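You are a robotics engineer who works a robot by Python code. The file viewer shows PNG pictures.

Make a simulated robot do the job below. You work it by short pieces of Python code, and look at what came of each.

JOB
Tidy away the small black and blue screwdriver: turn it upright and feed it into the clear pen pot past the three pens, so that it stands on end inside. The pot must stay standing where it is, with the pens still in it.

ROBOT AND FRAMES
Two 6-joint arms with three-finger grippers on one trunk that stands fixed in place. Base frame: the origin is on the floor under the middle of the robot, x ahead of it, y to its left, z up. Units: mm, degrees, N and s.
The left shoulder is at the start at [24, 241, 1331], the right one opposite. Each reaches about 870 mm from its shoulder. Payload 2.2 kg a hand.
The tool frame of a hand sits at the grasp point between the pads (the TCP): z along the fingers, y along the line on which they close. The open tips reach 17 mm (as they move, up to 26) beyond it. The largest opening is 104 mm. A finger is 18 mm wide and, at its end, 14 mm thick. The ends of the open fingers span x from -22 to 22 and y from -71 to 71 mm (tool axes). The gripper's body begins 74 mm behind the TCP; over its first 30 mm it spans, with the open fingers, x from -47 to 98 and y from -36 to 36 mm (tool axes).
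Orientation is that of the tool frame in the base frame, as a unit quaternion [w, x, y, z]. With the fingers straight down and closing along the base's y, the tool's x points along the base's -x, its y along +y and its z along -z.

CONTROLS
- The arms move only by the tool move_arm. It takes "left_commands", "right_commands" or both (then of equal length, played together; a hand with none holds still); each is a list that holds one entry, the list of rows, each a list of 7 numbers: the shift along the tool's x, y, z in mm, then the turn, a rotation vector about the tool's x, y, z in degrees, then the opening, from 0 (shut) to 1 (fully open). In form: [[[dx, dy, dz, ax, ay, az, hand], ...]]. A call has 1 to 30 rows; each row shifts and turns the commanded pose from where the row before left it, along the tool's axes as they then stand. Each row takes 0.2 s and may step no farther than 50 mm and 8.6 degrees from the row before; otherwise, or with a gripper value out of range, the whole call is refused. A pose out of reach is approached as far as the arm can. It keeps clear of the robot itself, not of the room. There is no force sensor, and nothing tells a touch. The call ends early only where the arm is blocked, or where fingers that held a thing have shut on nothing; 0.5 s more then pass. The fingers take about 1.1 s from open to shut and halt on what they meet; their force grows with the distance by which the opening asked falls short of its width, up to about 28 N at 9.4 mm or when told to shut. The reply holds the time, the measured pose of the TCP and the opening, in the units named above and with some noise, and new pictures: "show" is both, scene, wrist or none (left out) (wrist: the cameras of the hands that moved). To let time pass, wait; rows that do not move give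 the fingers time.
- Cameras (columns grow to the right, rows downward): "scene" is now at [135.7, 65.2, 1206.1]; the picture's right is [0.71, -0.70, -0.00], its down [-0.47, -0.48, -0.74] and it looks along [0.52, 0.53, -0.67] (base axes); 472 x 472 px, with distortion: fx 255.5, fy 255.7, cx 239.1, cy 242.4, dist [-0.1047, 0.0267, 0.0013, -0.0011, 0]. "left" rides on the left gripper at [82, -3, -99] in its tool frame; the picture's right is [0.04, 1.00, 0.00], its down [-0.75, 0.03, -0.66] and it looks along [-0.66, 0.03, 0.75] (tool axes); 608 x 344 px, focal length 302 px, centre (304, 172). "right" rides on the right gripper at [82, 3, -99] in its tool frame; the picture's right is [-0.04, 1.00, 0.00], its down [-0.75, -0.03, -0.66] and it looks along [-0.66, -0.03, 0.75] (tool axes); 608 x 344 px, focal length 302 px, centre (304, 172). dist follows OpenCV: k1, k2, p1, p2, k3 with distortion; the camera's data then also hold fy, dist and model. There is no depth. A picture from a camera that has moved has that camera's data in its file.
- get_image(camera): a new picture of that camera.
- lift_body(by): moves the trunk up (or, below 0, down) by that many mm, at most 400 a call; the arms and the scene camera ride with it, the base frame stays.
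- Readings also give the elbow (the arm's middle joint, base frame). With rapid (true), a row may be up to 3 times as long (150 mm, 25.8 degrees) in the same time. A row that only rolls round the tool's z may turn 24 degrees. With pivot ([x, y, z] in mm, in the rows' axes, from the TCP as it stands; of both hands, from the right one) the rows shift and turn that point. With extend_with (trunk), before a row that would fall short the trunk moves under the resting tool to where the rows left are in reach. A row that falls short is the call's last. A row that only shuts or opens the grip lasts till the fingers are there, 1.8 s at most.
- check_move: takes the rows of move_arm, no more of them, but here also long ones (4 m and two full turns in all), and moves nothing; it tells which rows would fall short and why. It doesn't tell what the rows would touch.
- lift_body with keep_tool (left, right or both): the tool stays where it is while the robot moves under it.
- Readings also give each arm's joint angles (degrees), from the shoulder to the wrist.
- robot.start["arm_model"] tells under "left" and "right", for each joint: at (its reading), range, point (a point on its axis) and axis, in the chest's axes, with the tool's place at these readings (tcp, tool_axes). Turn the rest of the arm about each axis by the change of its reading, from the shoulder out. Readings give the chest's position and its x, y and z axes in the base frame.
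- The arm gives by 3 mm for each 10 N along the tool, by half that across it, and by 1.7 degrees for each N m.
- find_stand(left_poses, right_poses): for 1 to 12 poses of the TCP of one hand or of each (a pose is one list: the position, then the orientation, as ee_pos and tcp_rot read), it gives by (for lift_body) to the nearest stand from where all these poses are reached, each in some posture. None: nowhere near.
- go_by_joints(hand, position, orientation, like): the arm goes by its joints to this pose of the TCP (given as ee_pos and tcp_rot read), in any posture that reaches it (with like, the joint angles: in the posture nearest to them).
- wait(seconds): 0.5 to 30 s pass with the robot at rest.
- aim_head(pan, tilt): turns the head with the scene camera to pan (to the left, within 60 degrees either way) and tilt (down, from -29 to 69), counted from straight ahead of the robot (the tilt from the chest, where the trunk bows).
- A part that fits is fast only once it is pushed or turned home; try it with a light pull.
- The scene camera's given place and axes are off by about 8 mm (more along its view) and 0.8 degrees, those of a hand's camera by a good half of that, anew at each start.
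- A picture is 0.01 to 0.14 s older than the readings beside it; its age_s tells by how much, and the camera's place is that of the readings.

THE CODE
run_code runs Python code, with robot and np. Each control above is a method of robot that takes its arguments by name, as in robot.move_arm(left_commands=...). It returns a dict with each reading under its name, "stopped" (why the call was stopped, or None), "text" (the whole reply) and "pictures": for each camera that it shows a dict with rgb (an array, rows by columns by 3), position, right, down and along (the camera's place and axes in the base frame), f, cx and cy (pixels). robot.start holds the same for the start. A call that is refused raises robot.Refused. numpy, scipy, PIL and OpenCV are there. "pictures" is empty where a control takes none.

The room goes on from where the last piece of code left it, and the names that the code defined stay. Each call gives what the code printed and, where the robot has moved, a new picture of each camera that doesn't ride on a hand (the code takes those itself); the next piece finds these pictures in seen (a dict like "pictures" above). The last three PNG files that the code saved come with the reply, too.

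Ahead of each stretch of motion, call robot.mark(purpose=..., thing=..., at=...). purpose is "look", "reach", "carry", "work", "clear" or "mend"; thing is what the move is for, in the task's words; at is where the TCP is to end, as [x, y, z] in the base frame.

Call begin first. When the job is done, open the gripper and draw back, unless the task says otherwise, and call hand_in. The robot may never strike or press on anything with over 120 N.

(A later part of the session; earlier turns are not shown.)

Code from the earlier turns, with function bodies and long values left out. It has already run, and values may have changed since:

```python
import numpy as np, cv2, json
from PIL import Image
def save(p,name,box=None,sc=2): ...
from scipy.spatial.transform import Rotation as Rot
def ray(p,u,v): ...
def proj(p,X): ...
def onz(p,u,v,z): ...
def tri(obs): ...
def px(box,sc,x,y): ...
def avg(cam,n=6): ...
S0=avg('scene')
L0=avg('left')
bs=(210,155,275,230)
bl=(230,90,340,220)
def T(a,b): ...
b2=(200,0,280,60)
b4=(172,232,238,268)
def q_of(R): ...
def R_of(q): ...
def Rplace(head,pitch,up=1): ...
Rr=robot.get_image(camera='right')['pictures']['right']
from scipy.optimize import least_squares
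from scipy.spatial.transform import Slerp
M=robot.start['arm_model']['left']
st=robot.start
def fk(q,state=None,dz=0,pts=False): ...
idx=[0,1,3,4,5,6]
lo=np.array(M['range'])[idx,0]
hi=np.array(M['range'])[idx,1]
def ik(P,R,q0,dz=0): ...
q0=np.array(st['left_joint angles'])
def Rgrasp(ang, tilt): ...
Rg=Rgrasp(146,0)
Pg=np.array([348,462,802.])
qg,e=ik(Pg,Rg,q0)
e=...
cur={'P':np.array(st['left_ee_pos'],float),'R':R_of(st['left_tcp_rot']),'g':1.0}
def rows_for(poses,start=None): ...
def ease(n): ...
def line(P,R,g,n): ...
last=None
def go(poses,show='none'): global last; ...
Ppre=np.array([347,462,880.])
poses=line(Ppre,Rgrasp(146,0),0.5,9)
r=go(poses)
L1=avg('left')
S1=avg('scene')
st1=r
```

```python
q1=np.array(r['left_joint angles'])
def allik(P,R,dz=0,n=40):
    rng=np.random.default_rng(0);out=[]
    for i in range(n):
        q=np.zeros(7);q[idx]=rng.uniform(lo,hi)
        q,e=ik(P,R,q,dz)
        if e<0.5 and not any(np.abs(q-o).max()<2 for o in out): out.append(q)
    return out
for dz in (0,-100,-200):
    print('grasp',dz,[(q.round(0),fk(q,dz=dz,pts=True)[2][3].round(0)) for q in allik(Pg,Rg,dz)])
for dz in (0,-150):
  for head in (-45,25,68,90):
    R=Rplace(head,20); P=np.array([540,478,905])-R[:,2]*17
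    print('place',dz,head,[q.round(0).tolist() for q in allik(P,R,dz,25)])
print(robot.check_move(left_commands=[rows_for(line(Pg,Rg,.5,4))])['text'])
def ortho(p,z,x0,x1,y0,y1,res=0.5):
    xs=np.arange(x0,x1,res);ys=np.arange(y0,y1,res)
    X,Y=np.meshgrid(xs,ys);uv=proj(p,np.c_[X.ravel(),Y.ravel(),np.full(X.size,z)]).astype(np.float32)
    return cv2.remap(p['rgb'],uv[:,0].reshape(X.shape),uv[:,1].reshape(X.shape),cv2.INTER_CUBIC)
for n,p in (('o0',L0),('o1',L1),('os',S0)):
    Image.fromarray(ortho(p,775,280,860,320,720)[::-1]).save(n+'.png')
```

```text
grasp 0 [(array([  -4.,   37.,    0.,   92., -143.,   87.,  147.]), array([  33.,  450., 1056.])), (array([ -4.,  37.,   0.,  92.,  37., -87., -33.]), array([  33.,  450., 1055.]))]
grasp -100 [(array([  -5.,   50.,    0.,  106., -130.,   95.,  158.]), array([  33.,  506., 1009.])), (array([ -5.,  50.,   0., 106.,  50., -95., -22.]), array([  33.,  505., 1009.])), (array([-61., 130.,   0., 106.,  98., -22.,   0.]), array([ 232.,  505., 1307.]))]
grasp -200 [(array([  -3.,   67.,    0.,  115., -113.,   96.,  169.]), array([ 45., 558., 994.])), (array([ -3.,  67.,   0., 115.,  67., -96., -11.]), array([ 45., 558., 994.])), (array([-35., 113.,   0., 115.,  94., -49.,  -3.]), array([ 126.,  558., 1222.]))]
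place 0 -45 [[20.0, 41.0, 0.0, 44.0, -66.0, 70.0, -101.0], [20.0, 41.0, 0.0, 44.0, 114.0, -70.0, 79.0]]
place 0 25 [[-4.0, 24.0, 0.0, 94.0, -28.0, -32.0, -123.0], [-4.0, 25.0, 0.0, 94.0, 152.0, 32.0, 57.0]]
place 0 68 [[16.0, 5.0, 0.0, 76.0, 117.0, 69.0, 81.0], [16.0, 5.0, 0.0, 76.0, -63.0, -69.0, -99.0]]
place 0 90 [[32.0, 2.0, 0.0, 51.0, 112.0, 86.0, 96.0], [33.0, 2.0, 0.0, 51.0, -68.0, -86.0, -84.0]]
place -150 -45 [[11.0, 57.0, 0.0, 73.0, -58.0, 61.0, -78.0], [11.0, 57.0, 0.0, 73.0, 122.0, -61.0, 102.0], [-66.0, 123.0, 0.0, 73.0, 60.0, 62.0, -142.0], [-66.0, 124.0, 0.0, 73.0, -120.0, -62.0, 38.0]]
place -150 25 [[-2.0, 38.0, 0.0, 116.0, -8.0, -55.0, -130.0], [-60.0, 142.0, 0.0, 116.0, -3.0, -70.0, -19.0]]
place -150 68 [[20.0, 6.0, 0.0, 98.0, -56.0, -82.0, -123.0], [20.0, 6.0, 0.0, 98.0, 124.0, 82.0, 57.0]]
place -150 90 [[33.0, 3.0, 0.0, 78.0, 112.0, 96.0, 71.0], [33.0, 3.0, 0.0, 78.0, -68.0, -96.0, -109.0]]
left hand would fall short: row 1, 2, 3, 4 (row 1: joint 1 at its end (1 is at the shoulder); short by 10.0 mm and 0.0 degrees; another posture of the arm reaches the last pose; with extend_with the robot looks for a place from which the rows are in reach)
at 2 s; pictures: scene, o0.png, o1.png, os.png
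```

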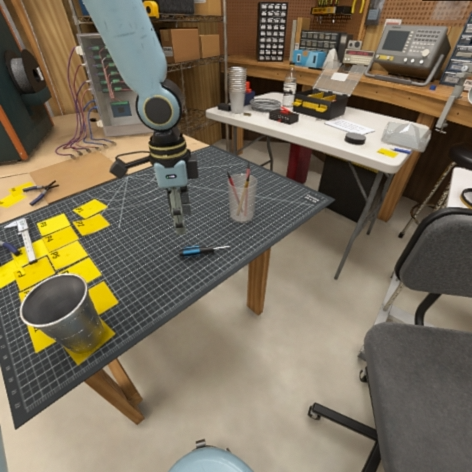

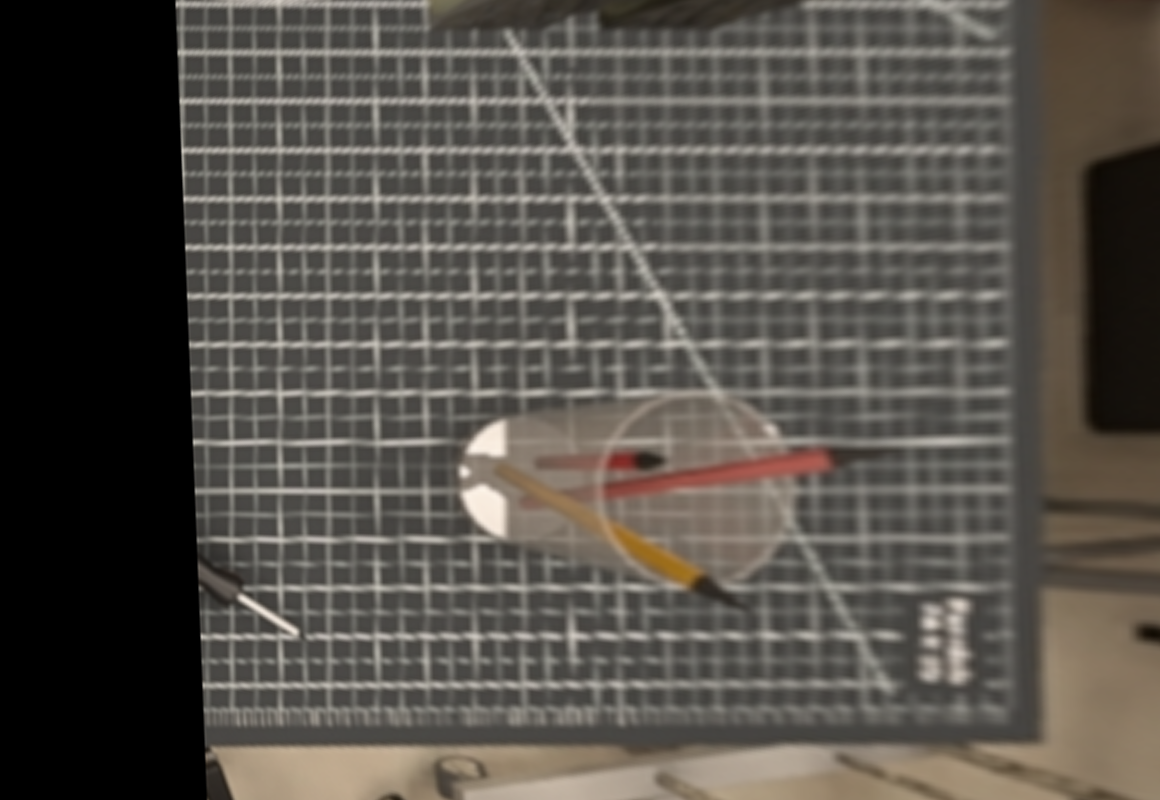

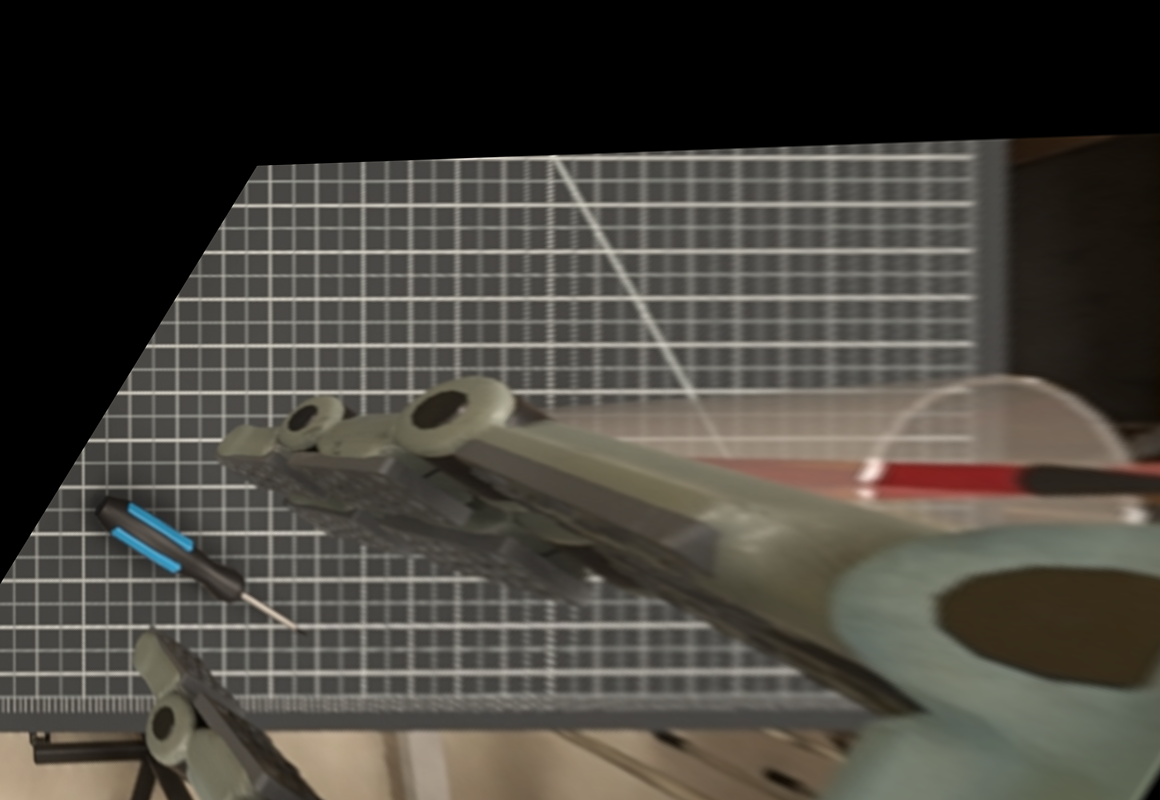

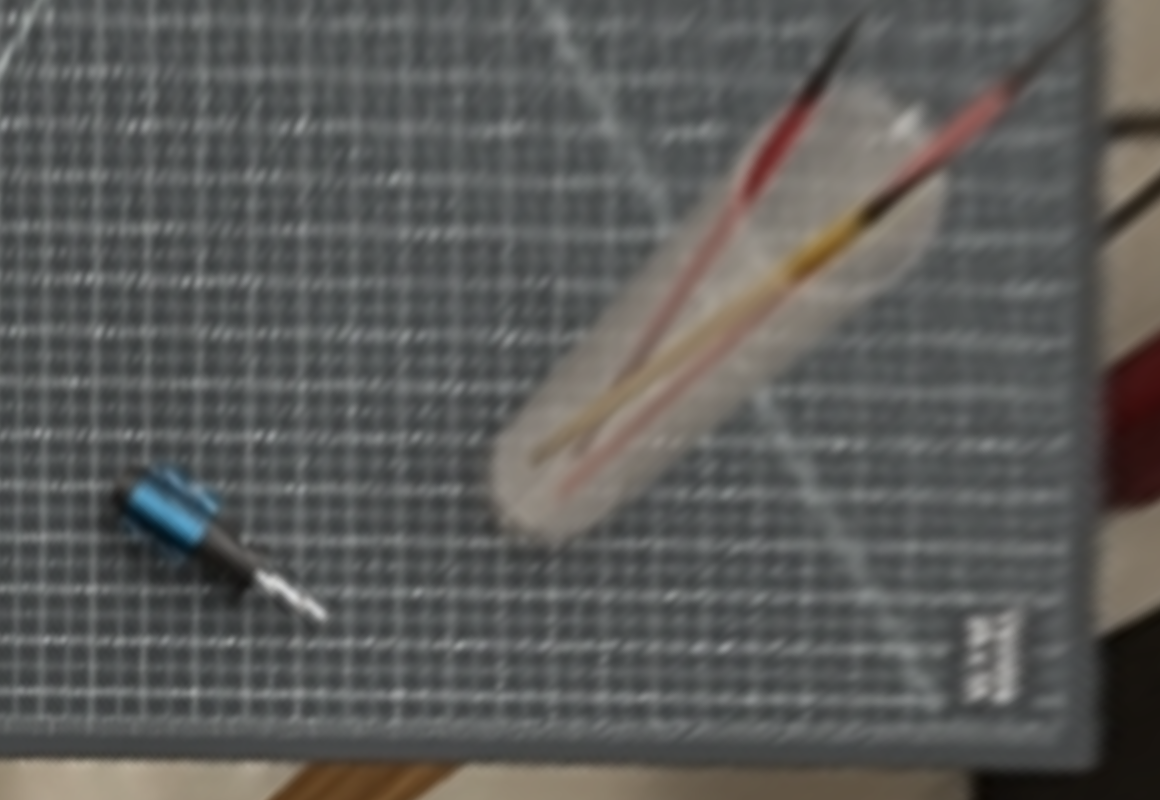

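```python
from scipy.ndimage import map_coordinates, gaussian_filter
def withpose(p,x):
    q=dict(p); R=Rot.from_rotvec(np.radians(x[3:6])).as_matrix()
    q['position']=np.array(p['position'])+x[:3]
    for k in ('right','down','along'): q[k]=R@np.array(p[k])
    return q
def gridfit(p,z,x0,y0,s,mask,rng,it=4,xinit=None):
    # major lines at x0+i*s, y0+j*s on plane z ; fit the camera pose
    g=gaussian_filter(p['rgb'].astype(float).mean(2),0.6); x=np.zeros(6) if xinit is None else xinit.copy()
    H,W=g.shape
    for k in range(it):
        q=withpose(p,x); obs=[]
        offs=np.linspace(-5.5,5.5,45)
        for ax in (0,1):
            for i in range(*rng[0]):
                for j in range(*rng[1]):
                    c=np.array([x0+i*s,y0+j*s,z],float); c[1-ax]+=s/2
                    uv=proj(q,c)[0]
                    if not(8<uv[0]<W-8 and 8<uv[1]<H-8) or not mask[int(uv[1]),int(uv[0])]: continue
                    al=np.linspace(-s*.4,s*.4,11)
                    P=np.tile(c,(len(offs),len(al),1)); P[:,:,ax]+=offs[:,None]; P[:,:,1-ax]+=al[None]
                    u=proj(q,P.reshape(-1,3)); v=map_coordinates(g,[u[:,1],u[:,0]],order=1,mode='nearest').reshape(len(offs),-1).mean(1)
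                    m=v.argmax()
                    if m<3 or m>41 or np.ptp(v)<12: continue
                    w=np.clip(v-(v.max()-0.5*np.ptp(v)),0,None); c2=c.copy(); c2[ax]+=(w*offs).sum()/w.sum()
                    u=proj(q,c2)[0]; obs.append((ax,c[ax],*ray(p,*u)[1]))
        obs=np.array(obs)
        def f(x):
            rr=obs[:,2:]@Rot.from_rotvec(np.radians(x[3:])).as_matrix().T; o=p['position']+x[:3]
            X=o+rr*((z-o[2])/rr[:,2])[:,None]
            return (X[np.arange(len(X)),obs[:,0].astype(int)]-obs[:,1])/np.linalg.norm(X-o,axis=1)*300
        so=least_squares(f,x,loss='cauchy',f_scale=0.3); x=so.x
    print(len(obs),np.median(np.abs(so.fun)).round(3),x.round(2))
    return x
def pm(shape,*polys):
    m=np.zeros(shape[:2],np.uint8)
    for po in polys: cv2.fillPoly(m,[np.array(po,np.int32)],1)
    return m
m0=pm(L0['rgb'].shape,[(265,0),(460,0),(450,90),(425,100),(410,200),(325,200),(325,95),(250,95),(240,190),(205,55),(265,55)])
m1=pm(L1['rgb'].shape,[(120,0),(600,0),(600,240),(505,240),(440,100),(390,80),(350,80),(345,190),(320,190),(325,25),(275,25),(275,150),(250,100),(215,95)])
ms=pm(S0['rgb'].shape,[(120,240),(200,190),(220,190),(222,228),(260,228),(270,200),(290,205),(240,240),(175,243),(175,265),(200,268),(135,310)])
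xL0=gridfit(L0,775,280+523/2,720-295/2,24.3,m0,((-4,4),(-4,4)));xL0=gridfit(L0,775,280+523/2,720-295/2,24.3,m0,((-8,9),(-8,8)),xinit=xL0)
xL1=gridfit(L1,775,280+363/2,720-299/2,23.4,m1,((-4,4),(-4,4)));xL1=gridfit(L1,775,280+363/2,720-299/2,23.4,m1,((-10,10),(-8,8)),xinit=xL1)
xS=gridfit(S0,775,280+300/2,720-383/2,25.9,ms,((-3,3),(-3,3)));xS=gridfit(S0,775,280+300/2,720-383/2,25.9,ms,((-12,10),(-7,8)),xinit=xS)
for n,p,x,o,s in (('o0',L0,xL0,(280+523/2,720-295/2),24.3),('o1',L1,xL1,(280+363/2,720-299/2),23.4),('os',S0,xS,(430,720-383/2),25.9)):
    q=withpose(p,x); print(n,'cam in grid units*25.4',((q['position']-[*o,775])/s*25.4).round(1),p['position'].round(1))
    im=ortho(q,775,o[0]-8*s,o[0]+17*s,o[1]-11*s,o[1]+5*s,s/50)[::-1].copy(); cv2.circle(im,(400,250),6,(255,0,0),2)
    Image.fromarray(im).save(n+'.png')
```

```text
92 0.059 [-0.62 -0.64 -1.62  0.27 -0.19 -0.08]
228 0.08 [-1.19  0.91 -1.41  0.06 -0.25 -0.13]
68 0.051 [-0.6   0.76  0.45 -0.05  0.01 -0.15]
139 0.08 [-0.59  1.07 -0.03 -0.1  -0.06 -0.16]
49 0.097 [-0.56 -2.29  6.58 -0.42 -0.17  0.48]
148 0.101 [-0.87 -2.94  8.13 -0.48 -0.17  0.51]
o0 cam in grid units*25.4 [-255.6  -78.4  406.6] [ 298.2  496.6 1165.4]
o1 cam in grid units*25.4 [-200.5  -72.6  221. ] [277.4 502.5 978.6]
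os cam in grid units*25.4 [-289.5 -457.2  430.8] [ 135.7   65.2 1206.1]
at 2 s; pictures: o0.png, o1.png, os.png
```

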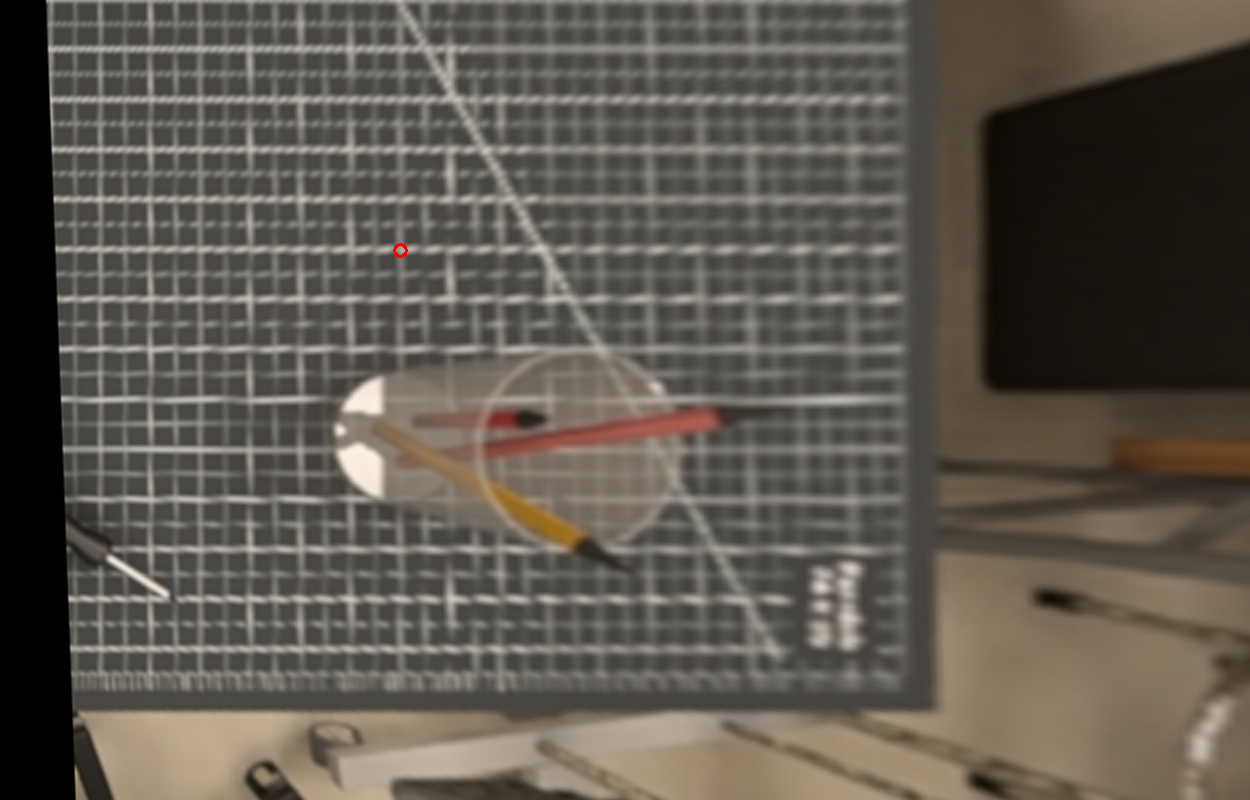

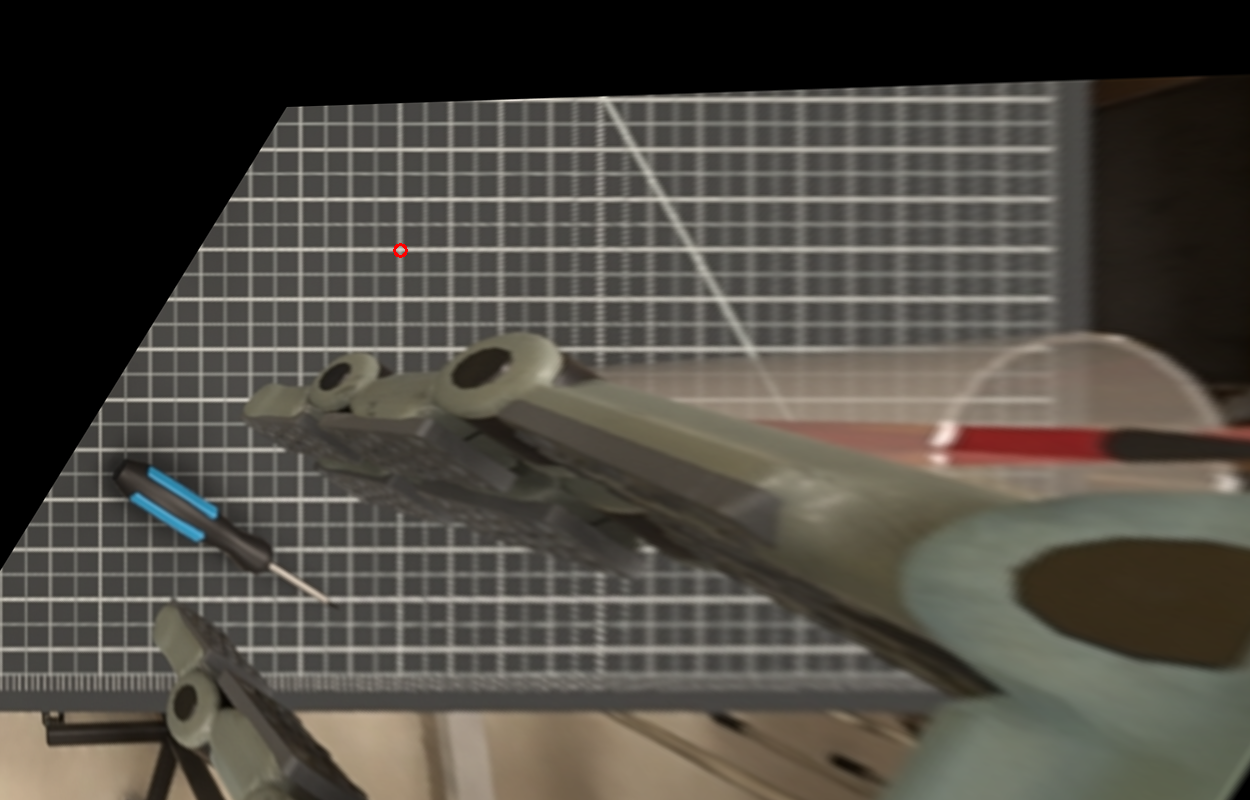

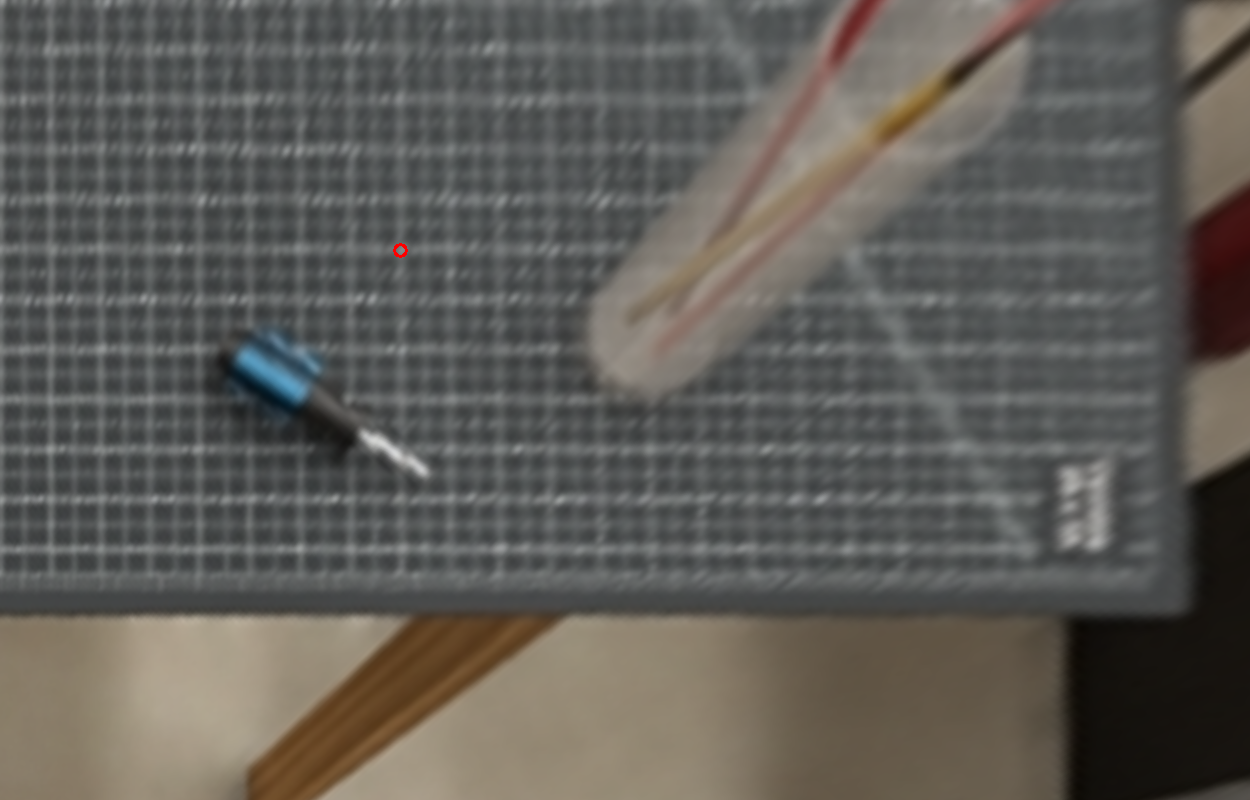

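```python
O=np.array([554.,575.,758.]); SG=25.4
def ingrid(p,x,o,s,shift):
    q=withpose(p,x); q['position']=(q['position']-[*o,775])/s*SG+O+np.array([*shift,0])*SG; return q
gL0=ingrid(L0,xL0,(280+523/2,720-295/2),24.3,(0,0)); gL1=ingrid(L1,xL1,(280+363/2,720-299/2),23.4,(-3,0))
gS0=ingrid(S0,xS,(430,720-383/2),25.9,(-5,-2)); gS1=dict(gS0);gS1['rgb']=S1['rgb']
print(S1['position'],S0['position'],S1['along'],S0['along'])
def overlay(p,name,box,sc,lines,extra=None):
    im=cv2.resize(np.ascontiguousarray(p['rgb'][box[1]:box[3],box[0]:box[2]]),None,fx=sc,fy=sc,interpolation=cv2.INTER_CUBIC)
    for L,c in lines:
        uv=(proj(p,L)-box[:2]+.5)*sc-.5
        if len(uv)==1: cv2.circle(im,tuple(int(v) for v in uv[0].round()),4,c,1)
        else: cv2.polylines(im,[uv.round().astype(np.int32)],False,c,1,cv2.LINE_AA)
    Image.fromarray(im).save(name)
def fingerlines(P,R,gap,zt):
    out=[]
    for (xa,xb,sg) in ((-9,9,-1),(4,22,1),(-22,-4,1)):
        ya=sg*gap/2;yb=sg*(gap/2+14)
        out.append((np.array([[xa,ya,zt],[xb,ya,zt],[xb,yb,zt],[xa,yb,zt],[xa,ya,zt]])@R.T+P,(255,0,0)))
        for x in (xa,xb):
            for y in (ya,yb): out.append((np.array([[x,y,zt],[x,y,zt-20]])@R.T+P,(255,255,0)))
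    return out
P1=np.array(st1['left_ee_pos']);R1=R_of(st1['left_tcp_rot'])
overlay(gL1,'a.png',(150,20,480,260),4,fingerlines(P1,R1,52.4,25))
overlay(gS1,'b.png',(145,155,215,240),12,fingerlines(P1,R1,52.4,25))
overlay(gS0,'c.png',(125,20,215,140),9,fingerlines(np.array(st['left_ee_pos']),R_of(st['left_tcp_rot']),104,17))
```

```text
[ 135.7   65.2 1206.2] [ 135.7   65.2 1206.1] [ 0.5196  0.527  -0.6725] [ 0.5196  0.527  -0.6726]
at 2 s; pictures: a.png, b.png, c.png
```

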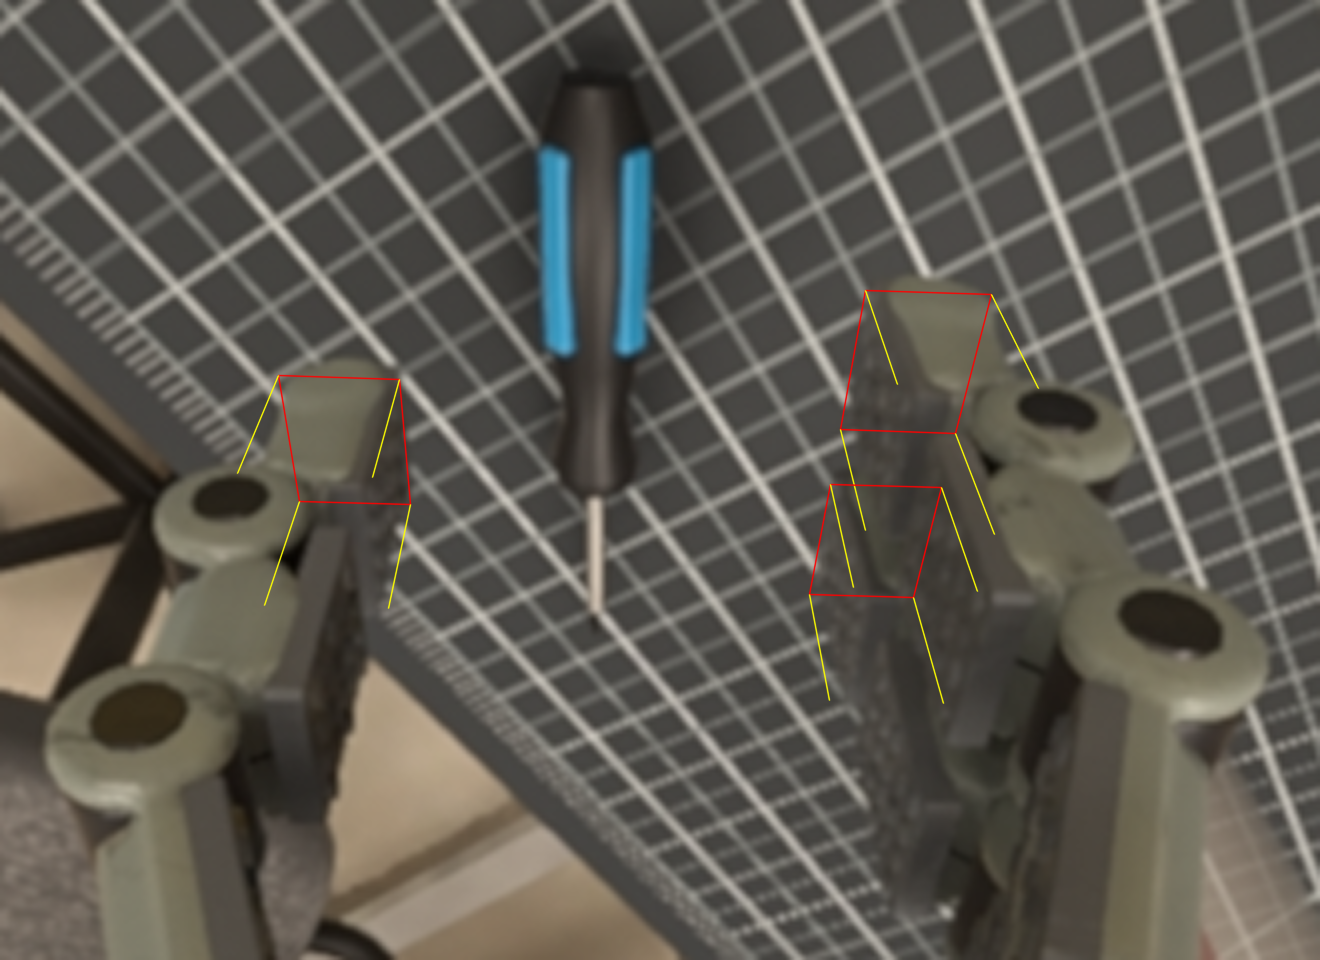

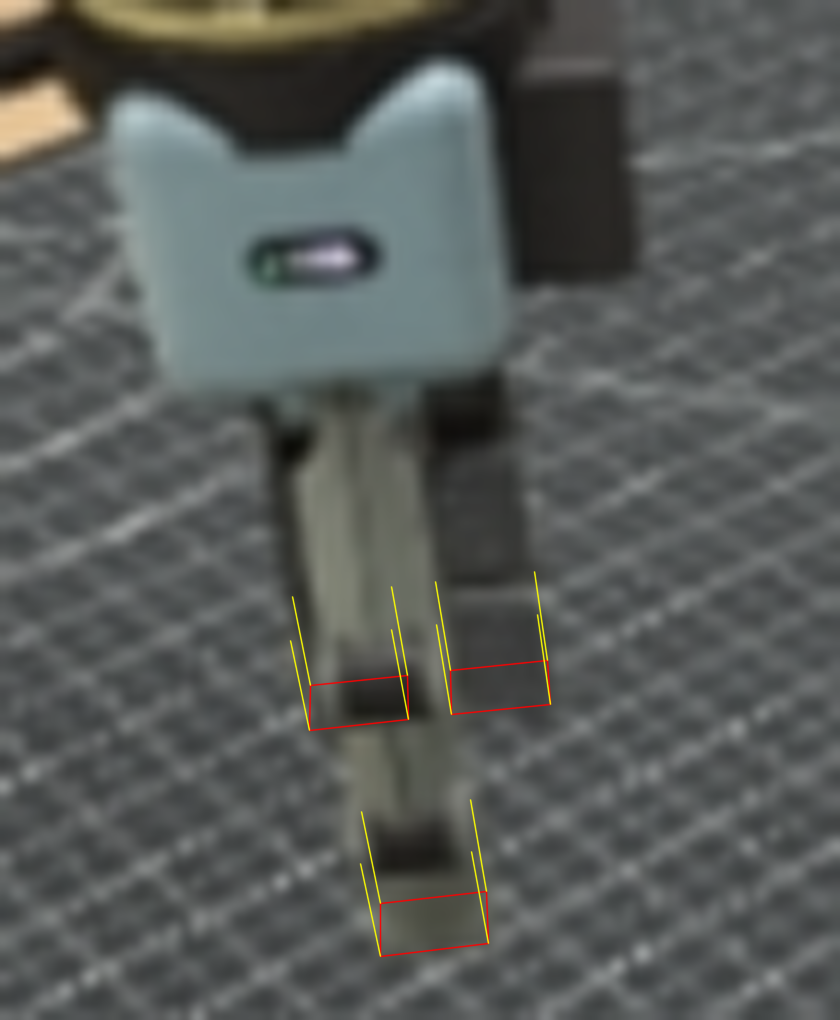

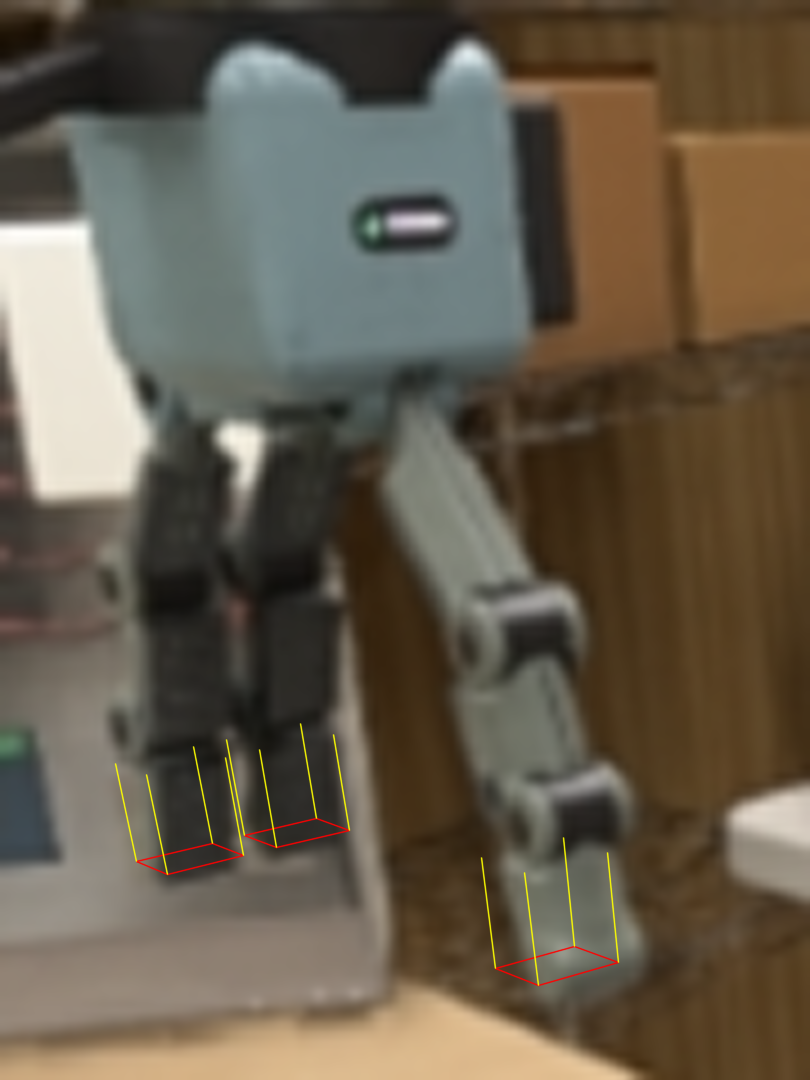

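```python
def T(a,b): return tri([(gS0,*px(bs,14,*a)),(gL0,*px(bl,8,*b))])
pens={'yel':[T((385,843),(490,210)),T((520,362),(212,615)),T((545,280),(158,700))],
'red':[T((455,795),(498,300)),T((277,325),(499,515)),T((240,235),(502,565))],
'pink':[T((497,855),(392,262)),T((537,190),(498,848)),T((542,105),(513,940))]}
for k,v in pens.items(): print(k,v)
rc=T((455,365),(428,610));print('rim c',rc,'bot c',T((445,835),(458,255)))
print([onz(gL0,*px(bl,8,*a),rc[0][2]).round(1) for a in [(192,610),(665,610),(428,432),(428,790)]])
ba=(150,20)
print('tip',tri([(gS0,*px(b4,16,930,232)),(gL0,*px(b2,10,255,445)),(gL1,*px(ba,4,595,612))]))
print('neck',tri([(gS0,*px(b4,16,665,270)),(gL0,*px(b2,10,378,185)),(gL1,*px(ba,4,594,497))]))
print('blue0',tri([(gS0,*px(b4,16,175,325)),(gL1,*px(ba,4,553,150))]),'blue1',tri([(gS0,*px(b4,16,445,295)),(gL1,*px(ba,4,560,355))]))
for n,a in dict(endL=(563,82),endR=(630,82),b0L=(538,155),b0R=(652,155),b1L=(546,335),b1R=(645,335),wL=(565,410),wR=(628,410),fL=(557,465),fR=(636,465),tip=(595,612),tip2=(595,632)).items():
    X=onz(gL1,*px(ba,4,*a),769); print(n,X.round(1),(R1.T@(X-P1)).round(1))
def circ(c,r,n=40): t=np.linspace(0,2*np.pi,n); return np.c_[c[0]+r*np.cos(t),c[1]+r*np.sin(t),np.full(n,c[2])]
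C=rc[0]
potl=[(circ(C,37.5),(0,255,0)),(circ([C[0],C[1],758],32),(0,255,0))]+[(np.array([x[0] for x in v]),(0,255,255)) for v in pens.values()]
overlay(gL0,'a.png',bl,7,potl);overlay(gS0,'b.png',bs,12,potl);overlay(gL1,'c.png',(400,180,540,344),6,potl)
```

```text
yel [(array([539.1, 485.7, 761.9]), [0.7, 0.7]), (array([535.4, 448. , 886.7]), [0.1, 0.1]), (array([535.6, 442.5, 904.8]), [0.5, 0.5])]
red [(array([559.7, 487.3, 762.2]), [1.3, 1.3]), (array([517.7, 490.8, 883.3]), [0.3, 0.3]), (array([510.7, 491.8, 903. ]), [0.0, 0.0])]
pink [(array([551.4, 466.8, 762.5]), [1.1, 1.1]), (array([583.9, 491.5, 886.8]), [0.2, 0.2]), (array([588.4, 494.6, 901.9]), [0.6, 0.6])]
rim c (array([550.2, 479.2, 867.4]), [0.7, 0.7]) bot c (array([549.7, 479.5, 761.6]), [0.9, 0.9])
[array([550.8, 441.5, 867.4]), array([548. , 517.4, 867.4]), array([514.2, 479.7, 867.4]), array([589.8, 479.1, 867.4])]
tip (array([433.7, 401.1, 767.7]), [0.5, 0.4, 0.3])
neck (array([401.1, 420.6, 770.9]), [2.4, 0.5, 2.2])
blue0 (array([336.2, 454.4, 776.9]), [0.0, 0.0]) blue1 (array([369.2, 433.8, 775.5]), [0.3, 0.3])
endL [330.  460.2 769. ] [ 15.5 -10.1 111.4]
endR [335.9 469.7 769. ] [ 15.9   1.1 111.5]
b0L [337.9 449.8 769. ] [  3.1 -14.3 111.4]
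b0R [348.3 466.7 769. ] [  3.8   5.5 111.5]
b1L [367.4 431.6 769. ] [-31.5 -13.1 111.5]
b1R [377.5 447.8 769. ] [-30.9   6.  111.6]
wL [383.4 425.5 769. ] [-48.2  -9.3 111.6]
wR [390.1 436.3 769. ] [-47.8   3.4 111.6]
fL [393.7 416.8 769. ] [-61.6 -10.9 111.6]
fR [402.4 430.8 769. ] [-61.1   5.7 111.7]
tip [432.5 401.6 769. ] [-102.3   -1.9  111.8]
tip2 [437.8 398.2 769. ] [-108.6   -1.8  111.8]
at 2 s; pictures: a.png, b.png, c.png
```

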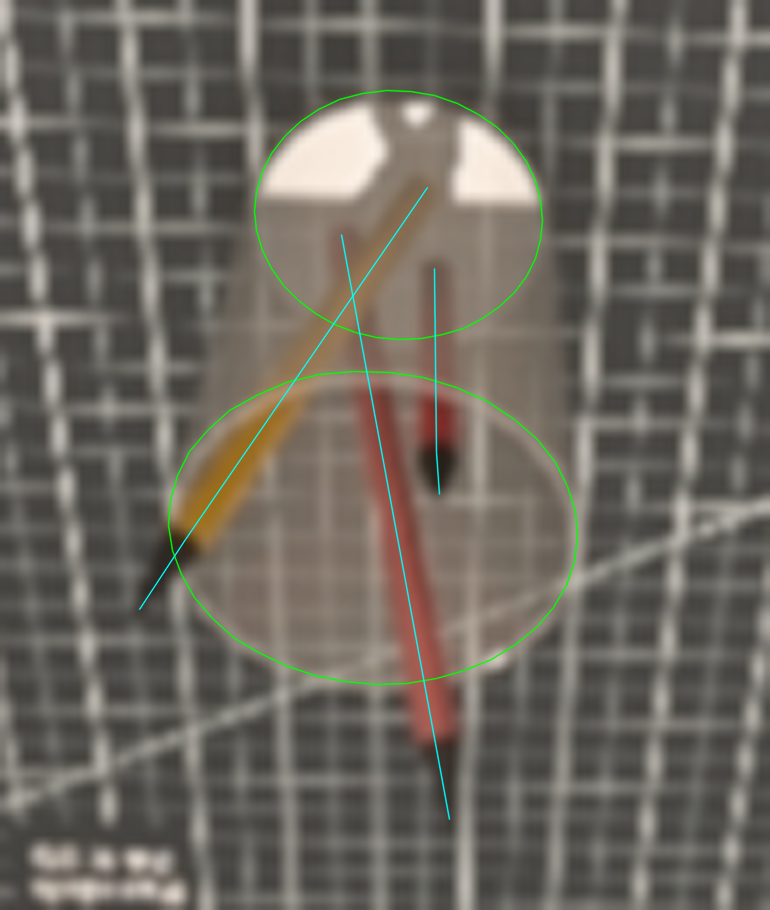

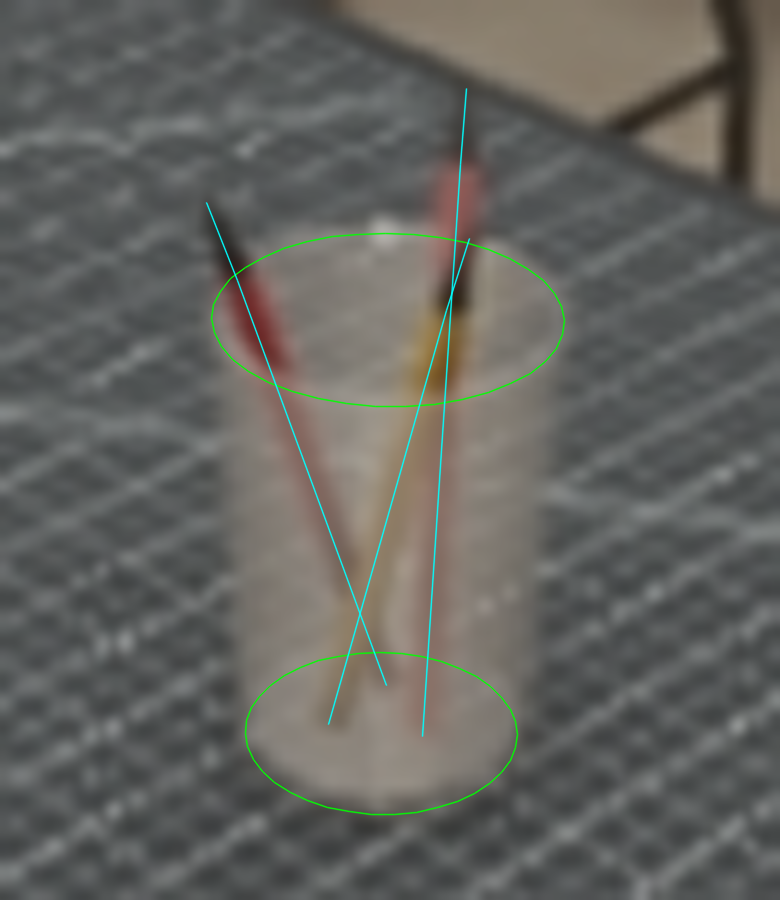

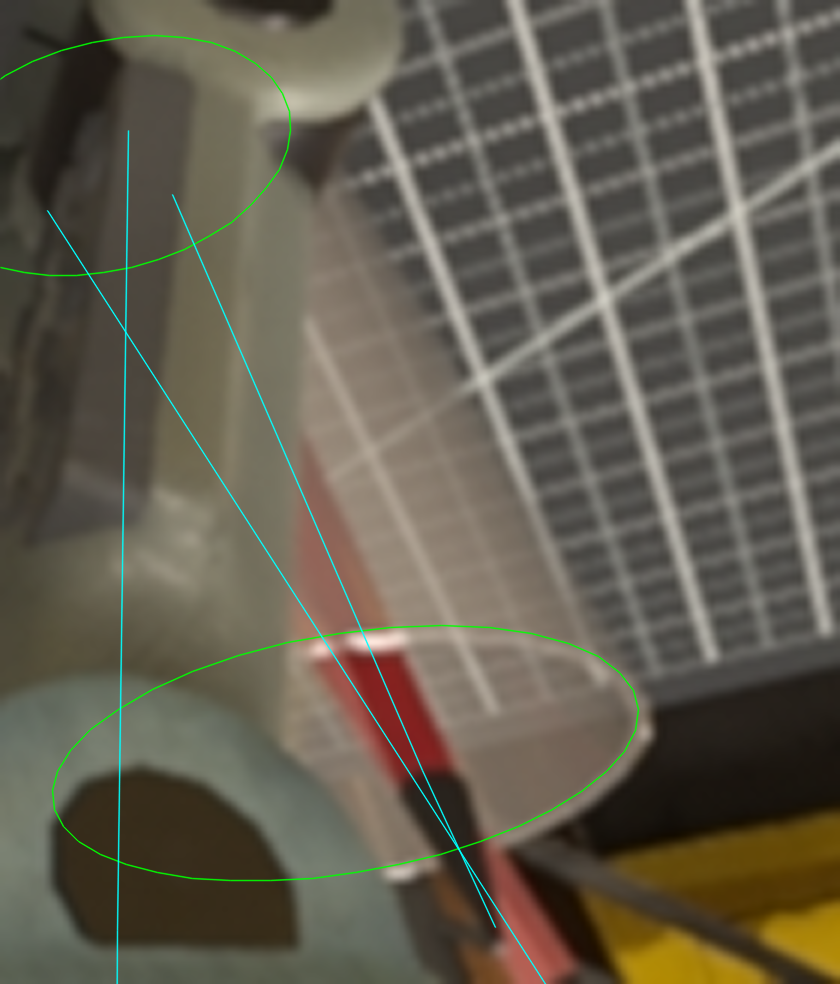

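```python
from scipy.optimize import minimize
C=np.array([550.,479.5,868.5]); FLOOR=761.5
penP=[];penR=[]
for k,v in pens.items():
    a,b,c=[x[0] for x in v]
    for t in np.linspace(0,1,40): penP.append(a+(b-a)*t);penR.append(4.0)
    for t in np.linspace(0,1,7)[1:]: penP.append(b+(c-b)*t);penR.append(3.3-2.3*t)
penP=np.array(penP);penR=np.array(penR); rim=circ(C,37.5,90)
def boxes(w):
    B=[]
    for sg,hx in ((-1,9),(1,22)):
        for (z0,z1,ya,yb,ex) in ((8,26,0,14,0),(-20,8,0,19,1.5),(-38,-20,0,22,1.5),(-74,-38,0,22,0)):
            y=sorted([sg*(w/2+ya),sg*(w/2+yb+4)])
            B.append(([-hx-ex,y[0],z0],[hx+ex,y[1],z1]))
    B.append(([-47,-36,-140],[98,36,-74]))
    return np.array(B,float)
BX=boxes(19)
def dbox(X):
    d=np.maximum(BX[:,0][None]-X[:,None],X[:,None]-BX[:,1][None])
    return (np.linalg.norm(np.maximum(d,0),axis=2)+np.minimum(d.max(2),0)).min(1)
ss=np.linspace(0,123,42); sr=np.interp(ss,[0,11,48,62,76,82,83,123],[5.5,9.8,9.8,6.3,8.3,6,1.7,1.7])
def sdpts(gt,xe=19.5,zc=18):
    u=np.array([-np.cos(np.radians(gt)),0,np.sin(np.radians(gt))])
    return np.array([0,0,zc])+(ss-xe)[:,None]*u,u
def clear(P,R,SD):
    X=SD@R.T+P
    hp=penP[:,2]>850
    c1=(dbox((penP[hp]-P)@R)-penR[hp]).min(); c2=dbox((rim-P)@R).min()-1
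    c3=(np.linalg.norm(X[:,None]-penP[None],axis=2)-sr[:,None]-penR[None]).min()
    ins=X[:,2]<C[2]+3
    c4=(np.interp(X[:,2],[760,868],[30.5,36.5])-np.linalg.norm(X[:,:2]-C[:2],axis=1)-sr)[ins].min() if ins.any() else 20
    return np.array([c1,c2,c3,c4])
def pose_from(x,head,gt):
    SD,u=sdpts(gt)
    R=Rplace(head,gt+x[3])@Rot.from_euler('z',x[4],degrees=True).as_matrix()
    P=np.array([C[0]+x[0],C[1]+x[1],FLOOR+x[2]])-R@SD[-1]
    return P,R,SD,R@u
def cons(x,head,gt):
    P,R,SD,u=pose_from(x,head,gt)
    return np.min([clear(P-u*s,R,SD) for s in (0,15,30,50)],0)-[3.5,3.5,2,3]
import time
t0=time.time();rng=np.random.default_rng(0);best={}
for head in (-60,-45,-20,25,55,70,85,95):
    gt=8;res=[]
    for k in range(8):
        x0=np.r_[rng.uniform(-18,18,2),rng.uniform(20,50),rng.uniform(-5,10),rng.uniform(-8,8)]
        s=minimize(lambda x:x[2]+0.01*(x[3]**2+x[4]**2),x0,method='SLSQP',bounds=[(-28,28)]*2+[(2,80),(-12,12),(-12,12)],constraints=dict(type='ineq',fun=cons,args=(head,gt)),options=dict(maxiter=30))
        if cons(s.x,head,gt).min()>-0.3: res.append((s.fun,s.x))
    res.sort(key=lambda a:a[0]);best[head]=res
    print(head,[x.round(1).tolist() for f,x in res[:3]],round(time.time()-t0))
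```

```text
-60 [[3.8, 22.2, 25.9, 4.9, -4.8], [-22.6, -6.9, 30.7, -0.4, -0.1], [-5.2, -0.6, 35.4, -2.3, 10.5]] 3
-45 [[-25.8, -9.5, 29.4, -0.2, -5.5], [-4.1, -2.8, 33.4, -3.3, 5.3], [-3.3, 18.0, 32.8, 9.7, -9.8]] 6
-20 [[-5.1, -1.0, 36.3, 4.8, -3.4], [0.8, -11.0, 39.9, -1.2, -7.7], [4.7, 8.1, 40.8, 1.2, 5.0]] 8
25 [[-8.0, 17.2, 21.3, 5.8, -2.1], [-8.2, 17.3, 21.3, 5.8, -1.9], [15.6, -19.0, 30.5, -1.0, -0.7]] 11
55 [[4.3, -14.8, 27.5, 3.6, -4.0], [5.7, -15.9, 27.6, 1.9, -4.9], [16.1, -13.1, 27.7, 0.4, -8.4]] 13
70 [[-0.3, -5.2, 27.7, 5.5, -0.5], [-1.4, -6.6, 27.9, 6.4, -0.1], [-1.2, -7.5, 27.9, 6.9, -0.4]] 16
85 [[1.4, -3.8, 27.5, -1.3, -7.2], [9.0, -13.7, 35.1, 4.8, 9.7], [-24.8, -7.0, 38.2, 3.8, 10.6]] 19
95 [[0.6, -2.1, 25.5, 0.9, -9.7], [0.2, -2.0, 25.8, 0.7, -9.4], [19.2, -14.5, 31.9, 3.4, 2.1]] 21
at 2 s; pictures: none, as the robot has not moved
```

```python
for head in (5,15,25,35,45):
  for gt in (0,8):
    res=[]
    for k in range(6):
        x0=np.r_[np.array([-5,15])+rng.uniform(-8,8,2),rng.uniform(20,40),rng.uniform(0,10),rng.uniform(-5,5)]
        s=minimize(lambda x:x[2]+0.01*(x[3]**2+x[4]**2),x0,method='SLSQP',bounds=[(-28,28)]*2+[(2,80),(-12,12),(-12,12)],constraints=dict(type='ineq',fun=cons,args=(head,gt)),options=dict(maxiter=40))
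        if cons(s.x,head,gt).min()>-0.3: res.append((s.fun,s.x))
    res.sort(key=lambda a:a[0]); print(head,gt,[x.round(1).tolist() for f,x in res[:2]])
Pp,Rp,SD,u=pose_from(best[25][0][1],25,8); print(Pp,u)
Rg=Rgrasp(147.5,8);Pg=np.array([348,455,787.])
for dz in (-160,-200,-240):
    q,e=ik(Pg,Rg,[-40,115,0,110,94,-45,0],dz);print(dz,'grasp',q.round(0),round(e,1))
    sl=Slerp([0,1],Rot.from_matrix([Rg,Rp]))
    for t in np.linspace(0,1,13):
        q,e=ik((Pg+[0,0,70])*(1-t)+(Pp-u*135)*t,sl(t).as_matrix(),q,dz)
        if round(t*12)%3==0:print('  ',q.round(0),round(e,1),fk(q,dz=dz,pts=True)[2][[3,5]].round(0).tolist())
    q,e=ik(Pp,Rp,q,dz);print('  place',q.round(0),round(e,1))
print('seat corner',tri([(S0,372,324),(Rr,318,162)]))
print('seat edge',[onz(S0,*a,480).round(0) for a in ((365,340),(372,400),(383,468))])
print('back corner',tri([(S0,398,280),(Rr,365,225)]))
print(proj(S0,[[629,-242,z] for z in (854,650)]))
```

```text
5 0 [[-0.7, -0.5, 23.7, 9.8, -10.1], [-5.5, 16.4, 24.6, 12.0, 0.9]]
5 8 [[2.7, 16.0, 19.7, 7.7, 0.2], [2.3, 16.1, 19.8, 8.0, 0.3]]
15 0 [[-8.9, 15.0, 22.8, 12.0, -1.8], [-8.9, 15.0, 22.8, 12.0, -1.8]]
15 8 [[0.3, 16.9, 19.5, 6.1, -1.8], [0.3, 16.9, 19.5, 6.1, -1.8]]
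25 0 [[-11.2, 17.2, 26.2, 7.7, -1.3], [-11.2, 17.2, 26.2, 7.7, -1.3]]
25 8 [[-8.0, 17.2, 21.3, 5.8, -2.1], [-8.0, 17.2, 21.3, 5.8, -2.1]]
35 0 [[4.0, 13.7, 34.7, -4.9, -10.9], [1.1, 15.7, 35.3, -6.0, -8.7]]
35 8 [[-0.8, 16.3, 32.8, -3.7, -7.4], [-0.7, 16.2, 32.9, -3.4, -7.4]]
45 0 [[1.6, 18.3, 45.0, -9.3, -12.0], [1.6, 18.3, 45.0, -9.3, -12.0]]
45 8 [[15.8, -12.1, 29.0, -2.4, -4.6], [-13.0, 17.6, 49.1, 2.5, -3.1]]
[534.03170269 497.00348135 890.00535402] [-0.07568532 -0.0746734  -0.99433174]
-160 grasp [-44. 112.   0. 113.  86. -33.   2.] 0.0
   [-18.  90.   0. 117.  82. -66.  -4.] 8.7 [[53.0, 585.0, 1160.0], [333.0, 467.0, 1065.0]]
   [-32. 126.   0. 121.  74. -48.  -1.] 0.0 [[159.0, 519.0, 1322.0], [355.0, 408.0, 1098.0]]
   [-36. 139.   0. 123.  52. -53.  -1.] 0.0 [[205.0, 466.0, 1359.0], [361.0, 368.0, 1099.0]]
   [-38. 138.   0. 124.  27. -63. -14.] 0.0 [[208.0, 472.0, 1348.0], [356.0, 371.0, 1085.0]]
   [-36. 125.   0. 119.  -3. -61. -39.] 0.0 [[168.0, 522.0, 1309.0], [358.0, 420.0, 1075.0]]
  place [-66. 141.   0. 110.  -8. -75. -13.] 0.0
-200 grasp [-23.  90.   0. 116.  79. -61.  -4.] 0.1
   [-11.  90.   0. 118.  85. -74.  -4.] 16.8 [[54.0, 585.0, 1124.0], [342.0, 463.0, 1065.0]]
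   [-24. 124.   0. 122.  80. -54.  -8.] 0.0 [[131.0, 527.0, 1290.0], [355.0, 408.0, 1098.0]]
   [-29. 138.   0. 124.  59. -55.  -9.] 0.0 [[176.0, 472.0, 1336.0], [361.0, 368.0, 1099.0]]
   [-30. 136.   0. 125.  32. -62. -22.] 0.0 [[177.0, 481.0, 1325.0], [356.0, 371.0, 1085.0]]
   [-28. 122.   0. 120.   2. -58. -49.] 0.0 [[137.0, 533.0, 1275.0], [358.0, 420.0, 1075.0]]
  place [-57. 136.   0. 114.  -8. -72. -20.] 0.0
-240 grasp [-16.  90.   0. 117.  83. -68.  -4.] 11.1
   [ -3.  90.   0. 118.  89. -81.  -4.] 20.9 [[54.0, 585.0, 1088.0], [347.0, 461.0, 1067.0]]
   [-17. 123.   0. 123.  85. -59. -13.] 0.0 [[110.0, 529.0, 1259.0], [355.0, 408.0, 1098.0]]
   [-22. 137.   0. 125.  65. -56. -17.] 0.0 [[149.0, 474.0, 1312.0], [361.0, 368.0, 1099.0]]
   [-23. 135.   0. 126.  38. -61. -29.] 0.0 [[150.0, 485.0, 1300.0], [356.0, 371.0, 1085.0]]
   [-20. 120.   0. 121.   9. -55. -57.] 0.0 [[113.0, 539.0, 1240.0], [358.0, 420.0, 1075.0]]
  place [-48. 131.   0. 118.  -7. -68. -28.] 0.0
seat corner (array([ 6316.6,   -28.1, -6253.2]), [75.8, 75.8])
seat edge [array([660.,  48., 480.]), array([515., -46., 480.]), array([ 399., -130.,  480.])]
back corner (array([1749.3,   47. ,  -98.9]), [68.3, 68.3])
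[[647.78006439 369.66911987]
 [515.82126476 402.34657197]]
at 2 s; pictures: none, as the robot has not moved
```

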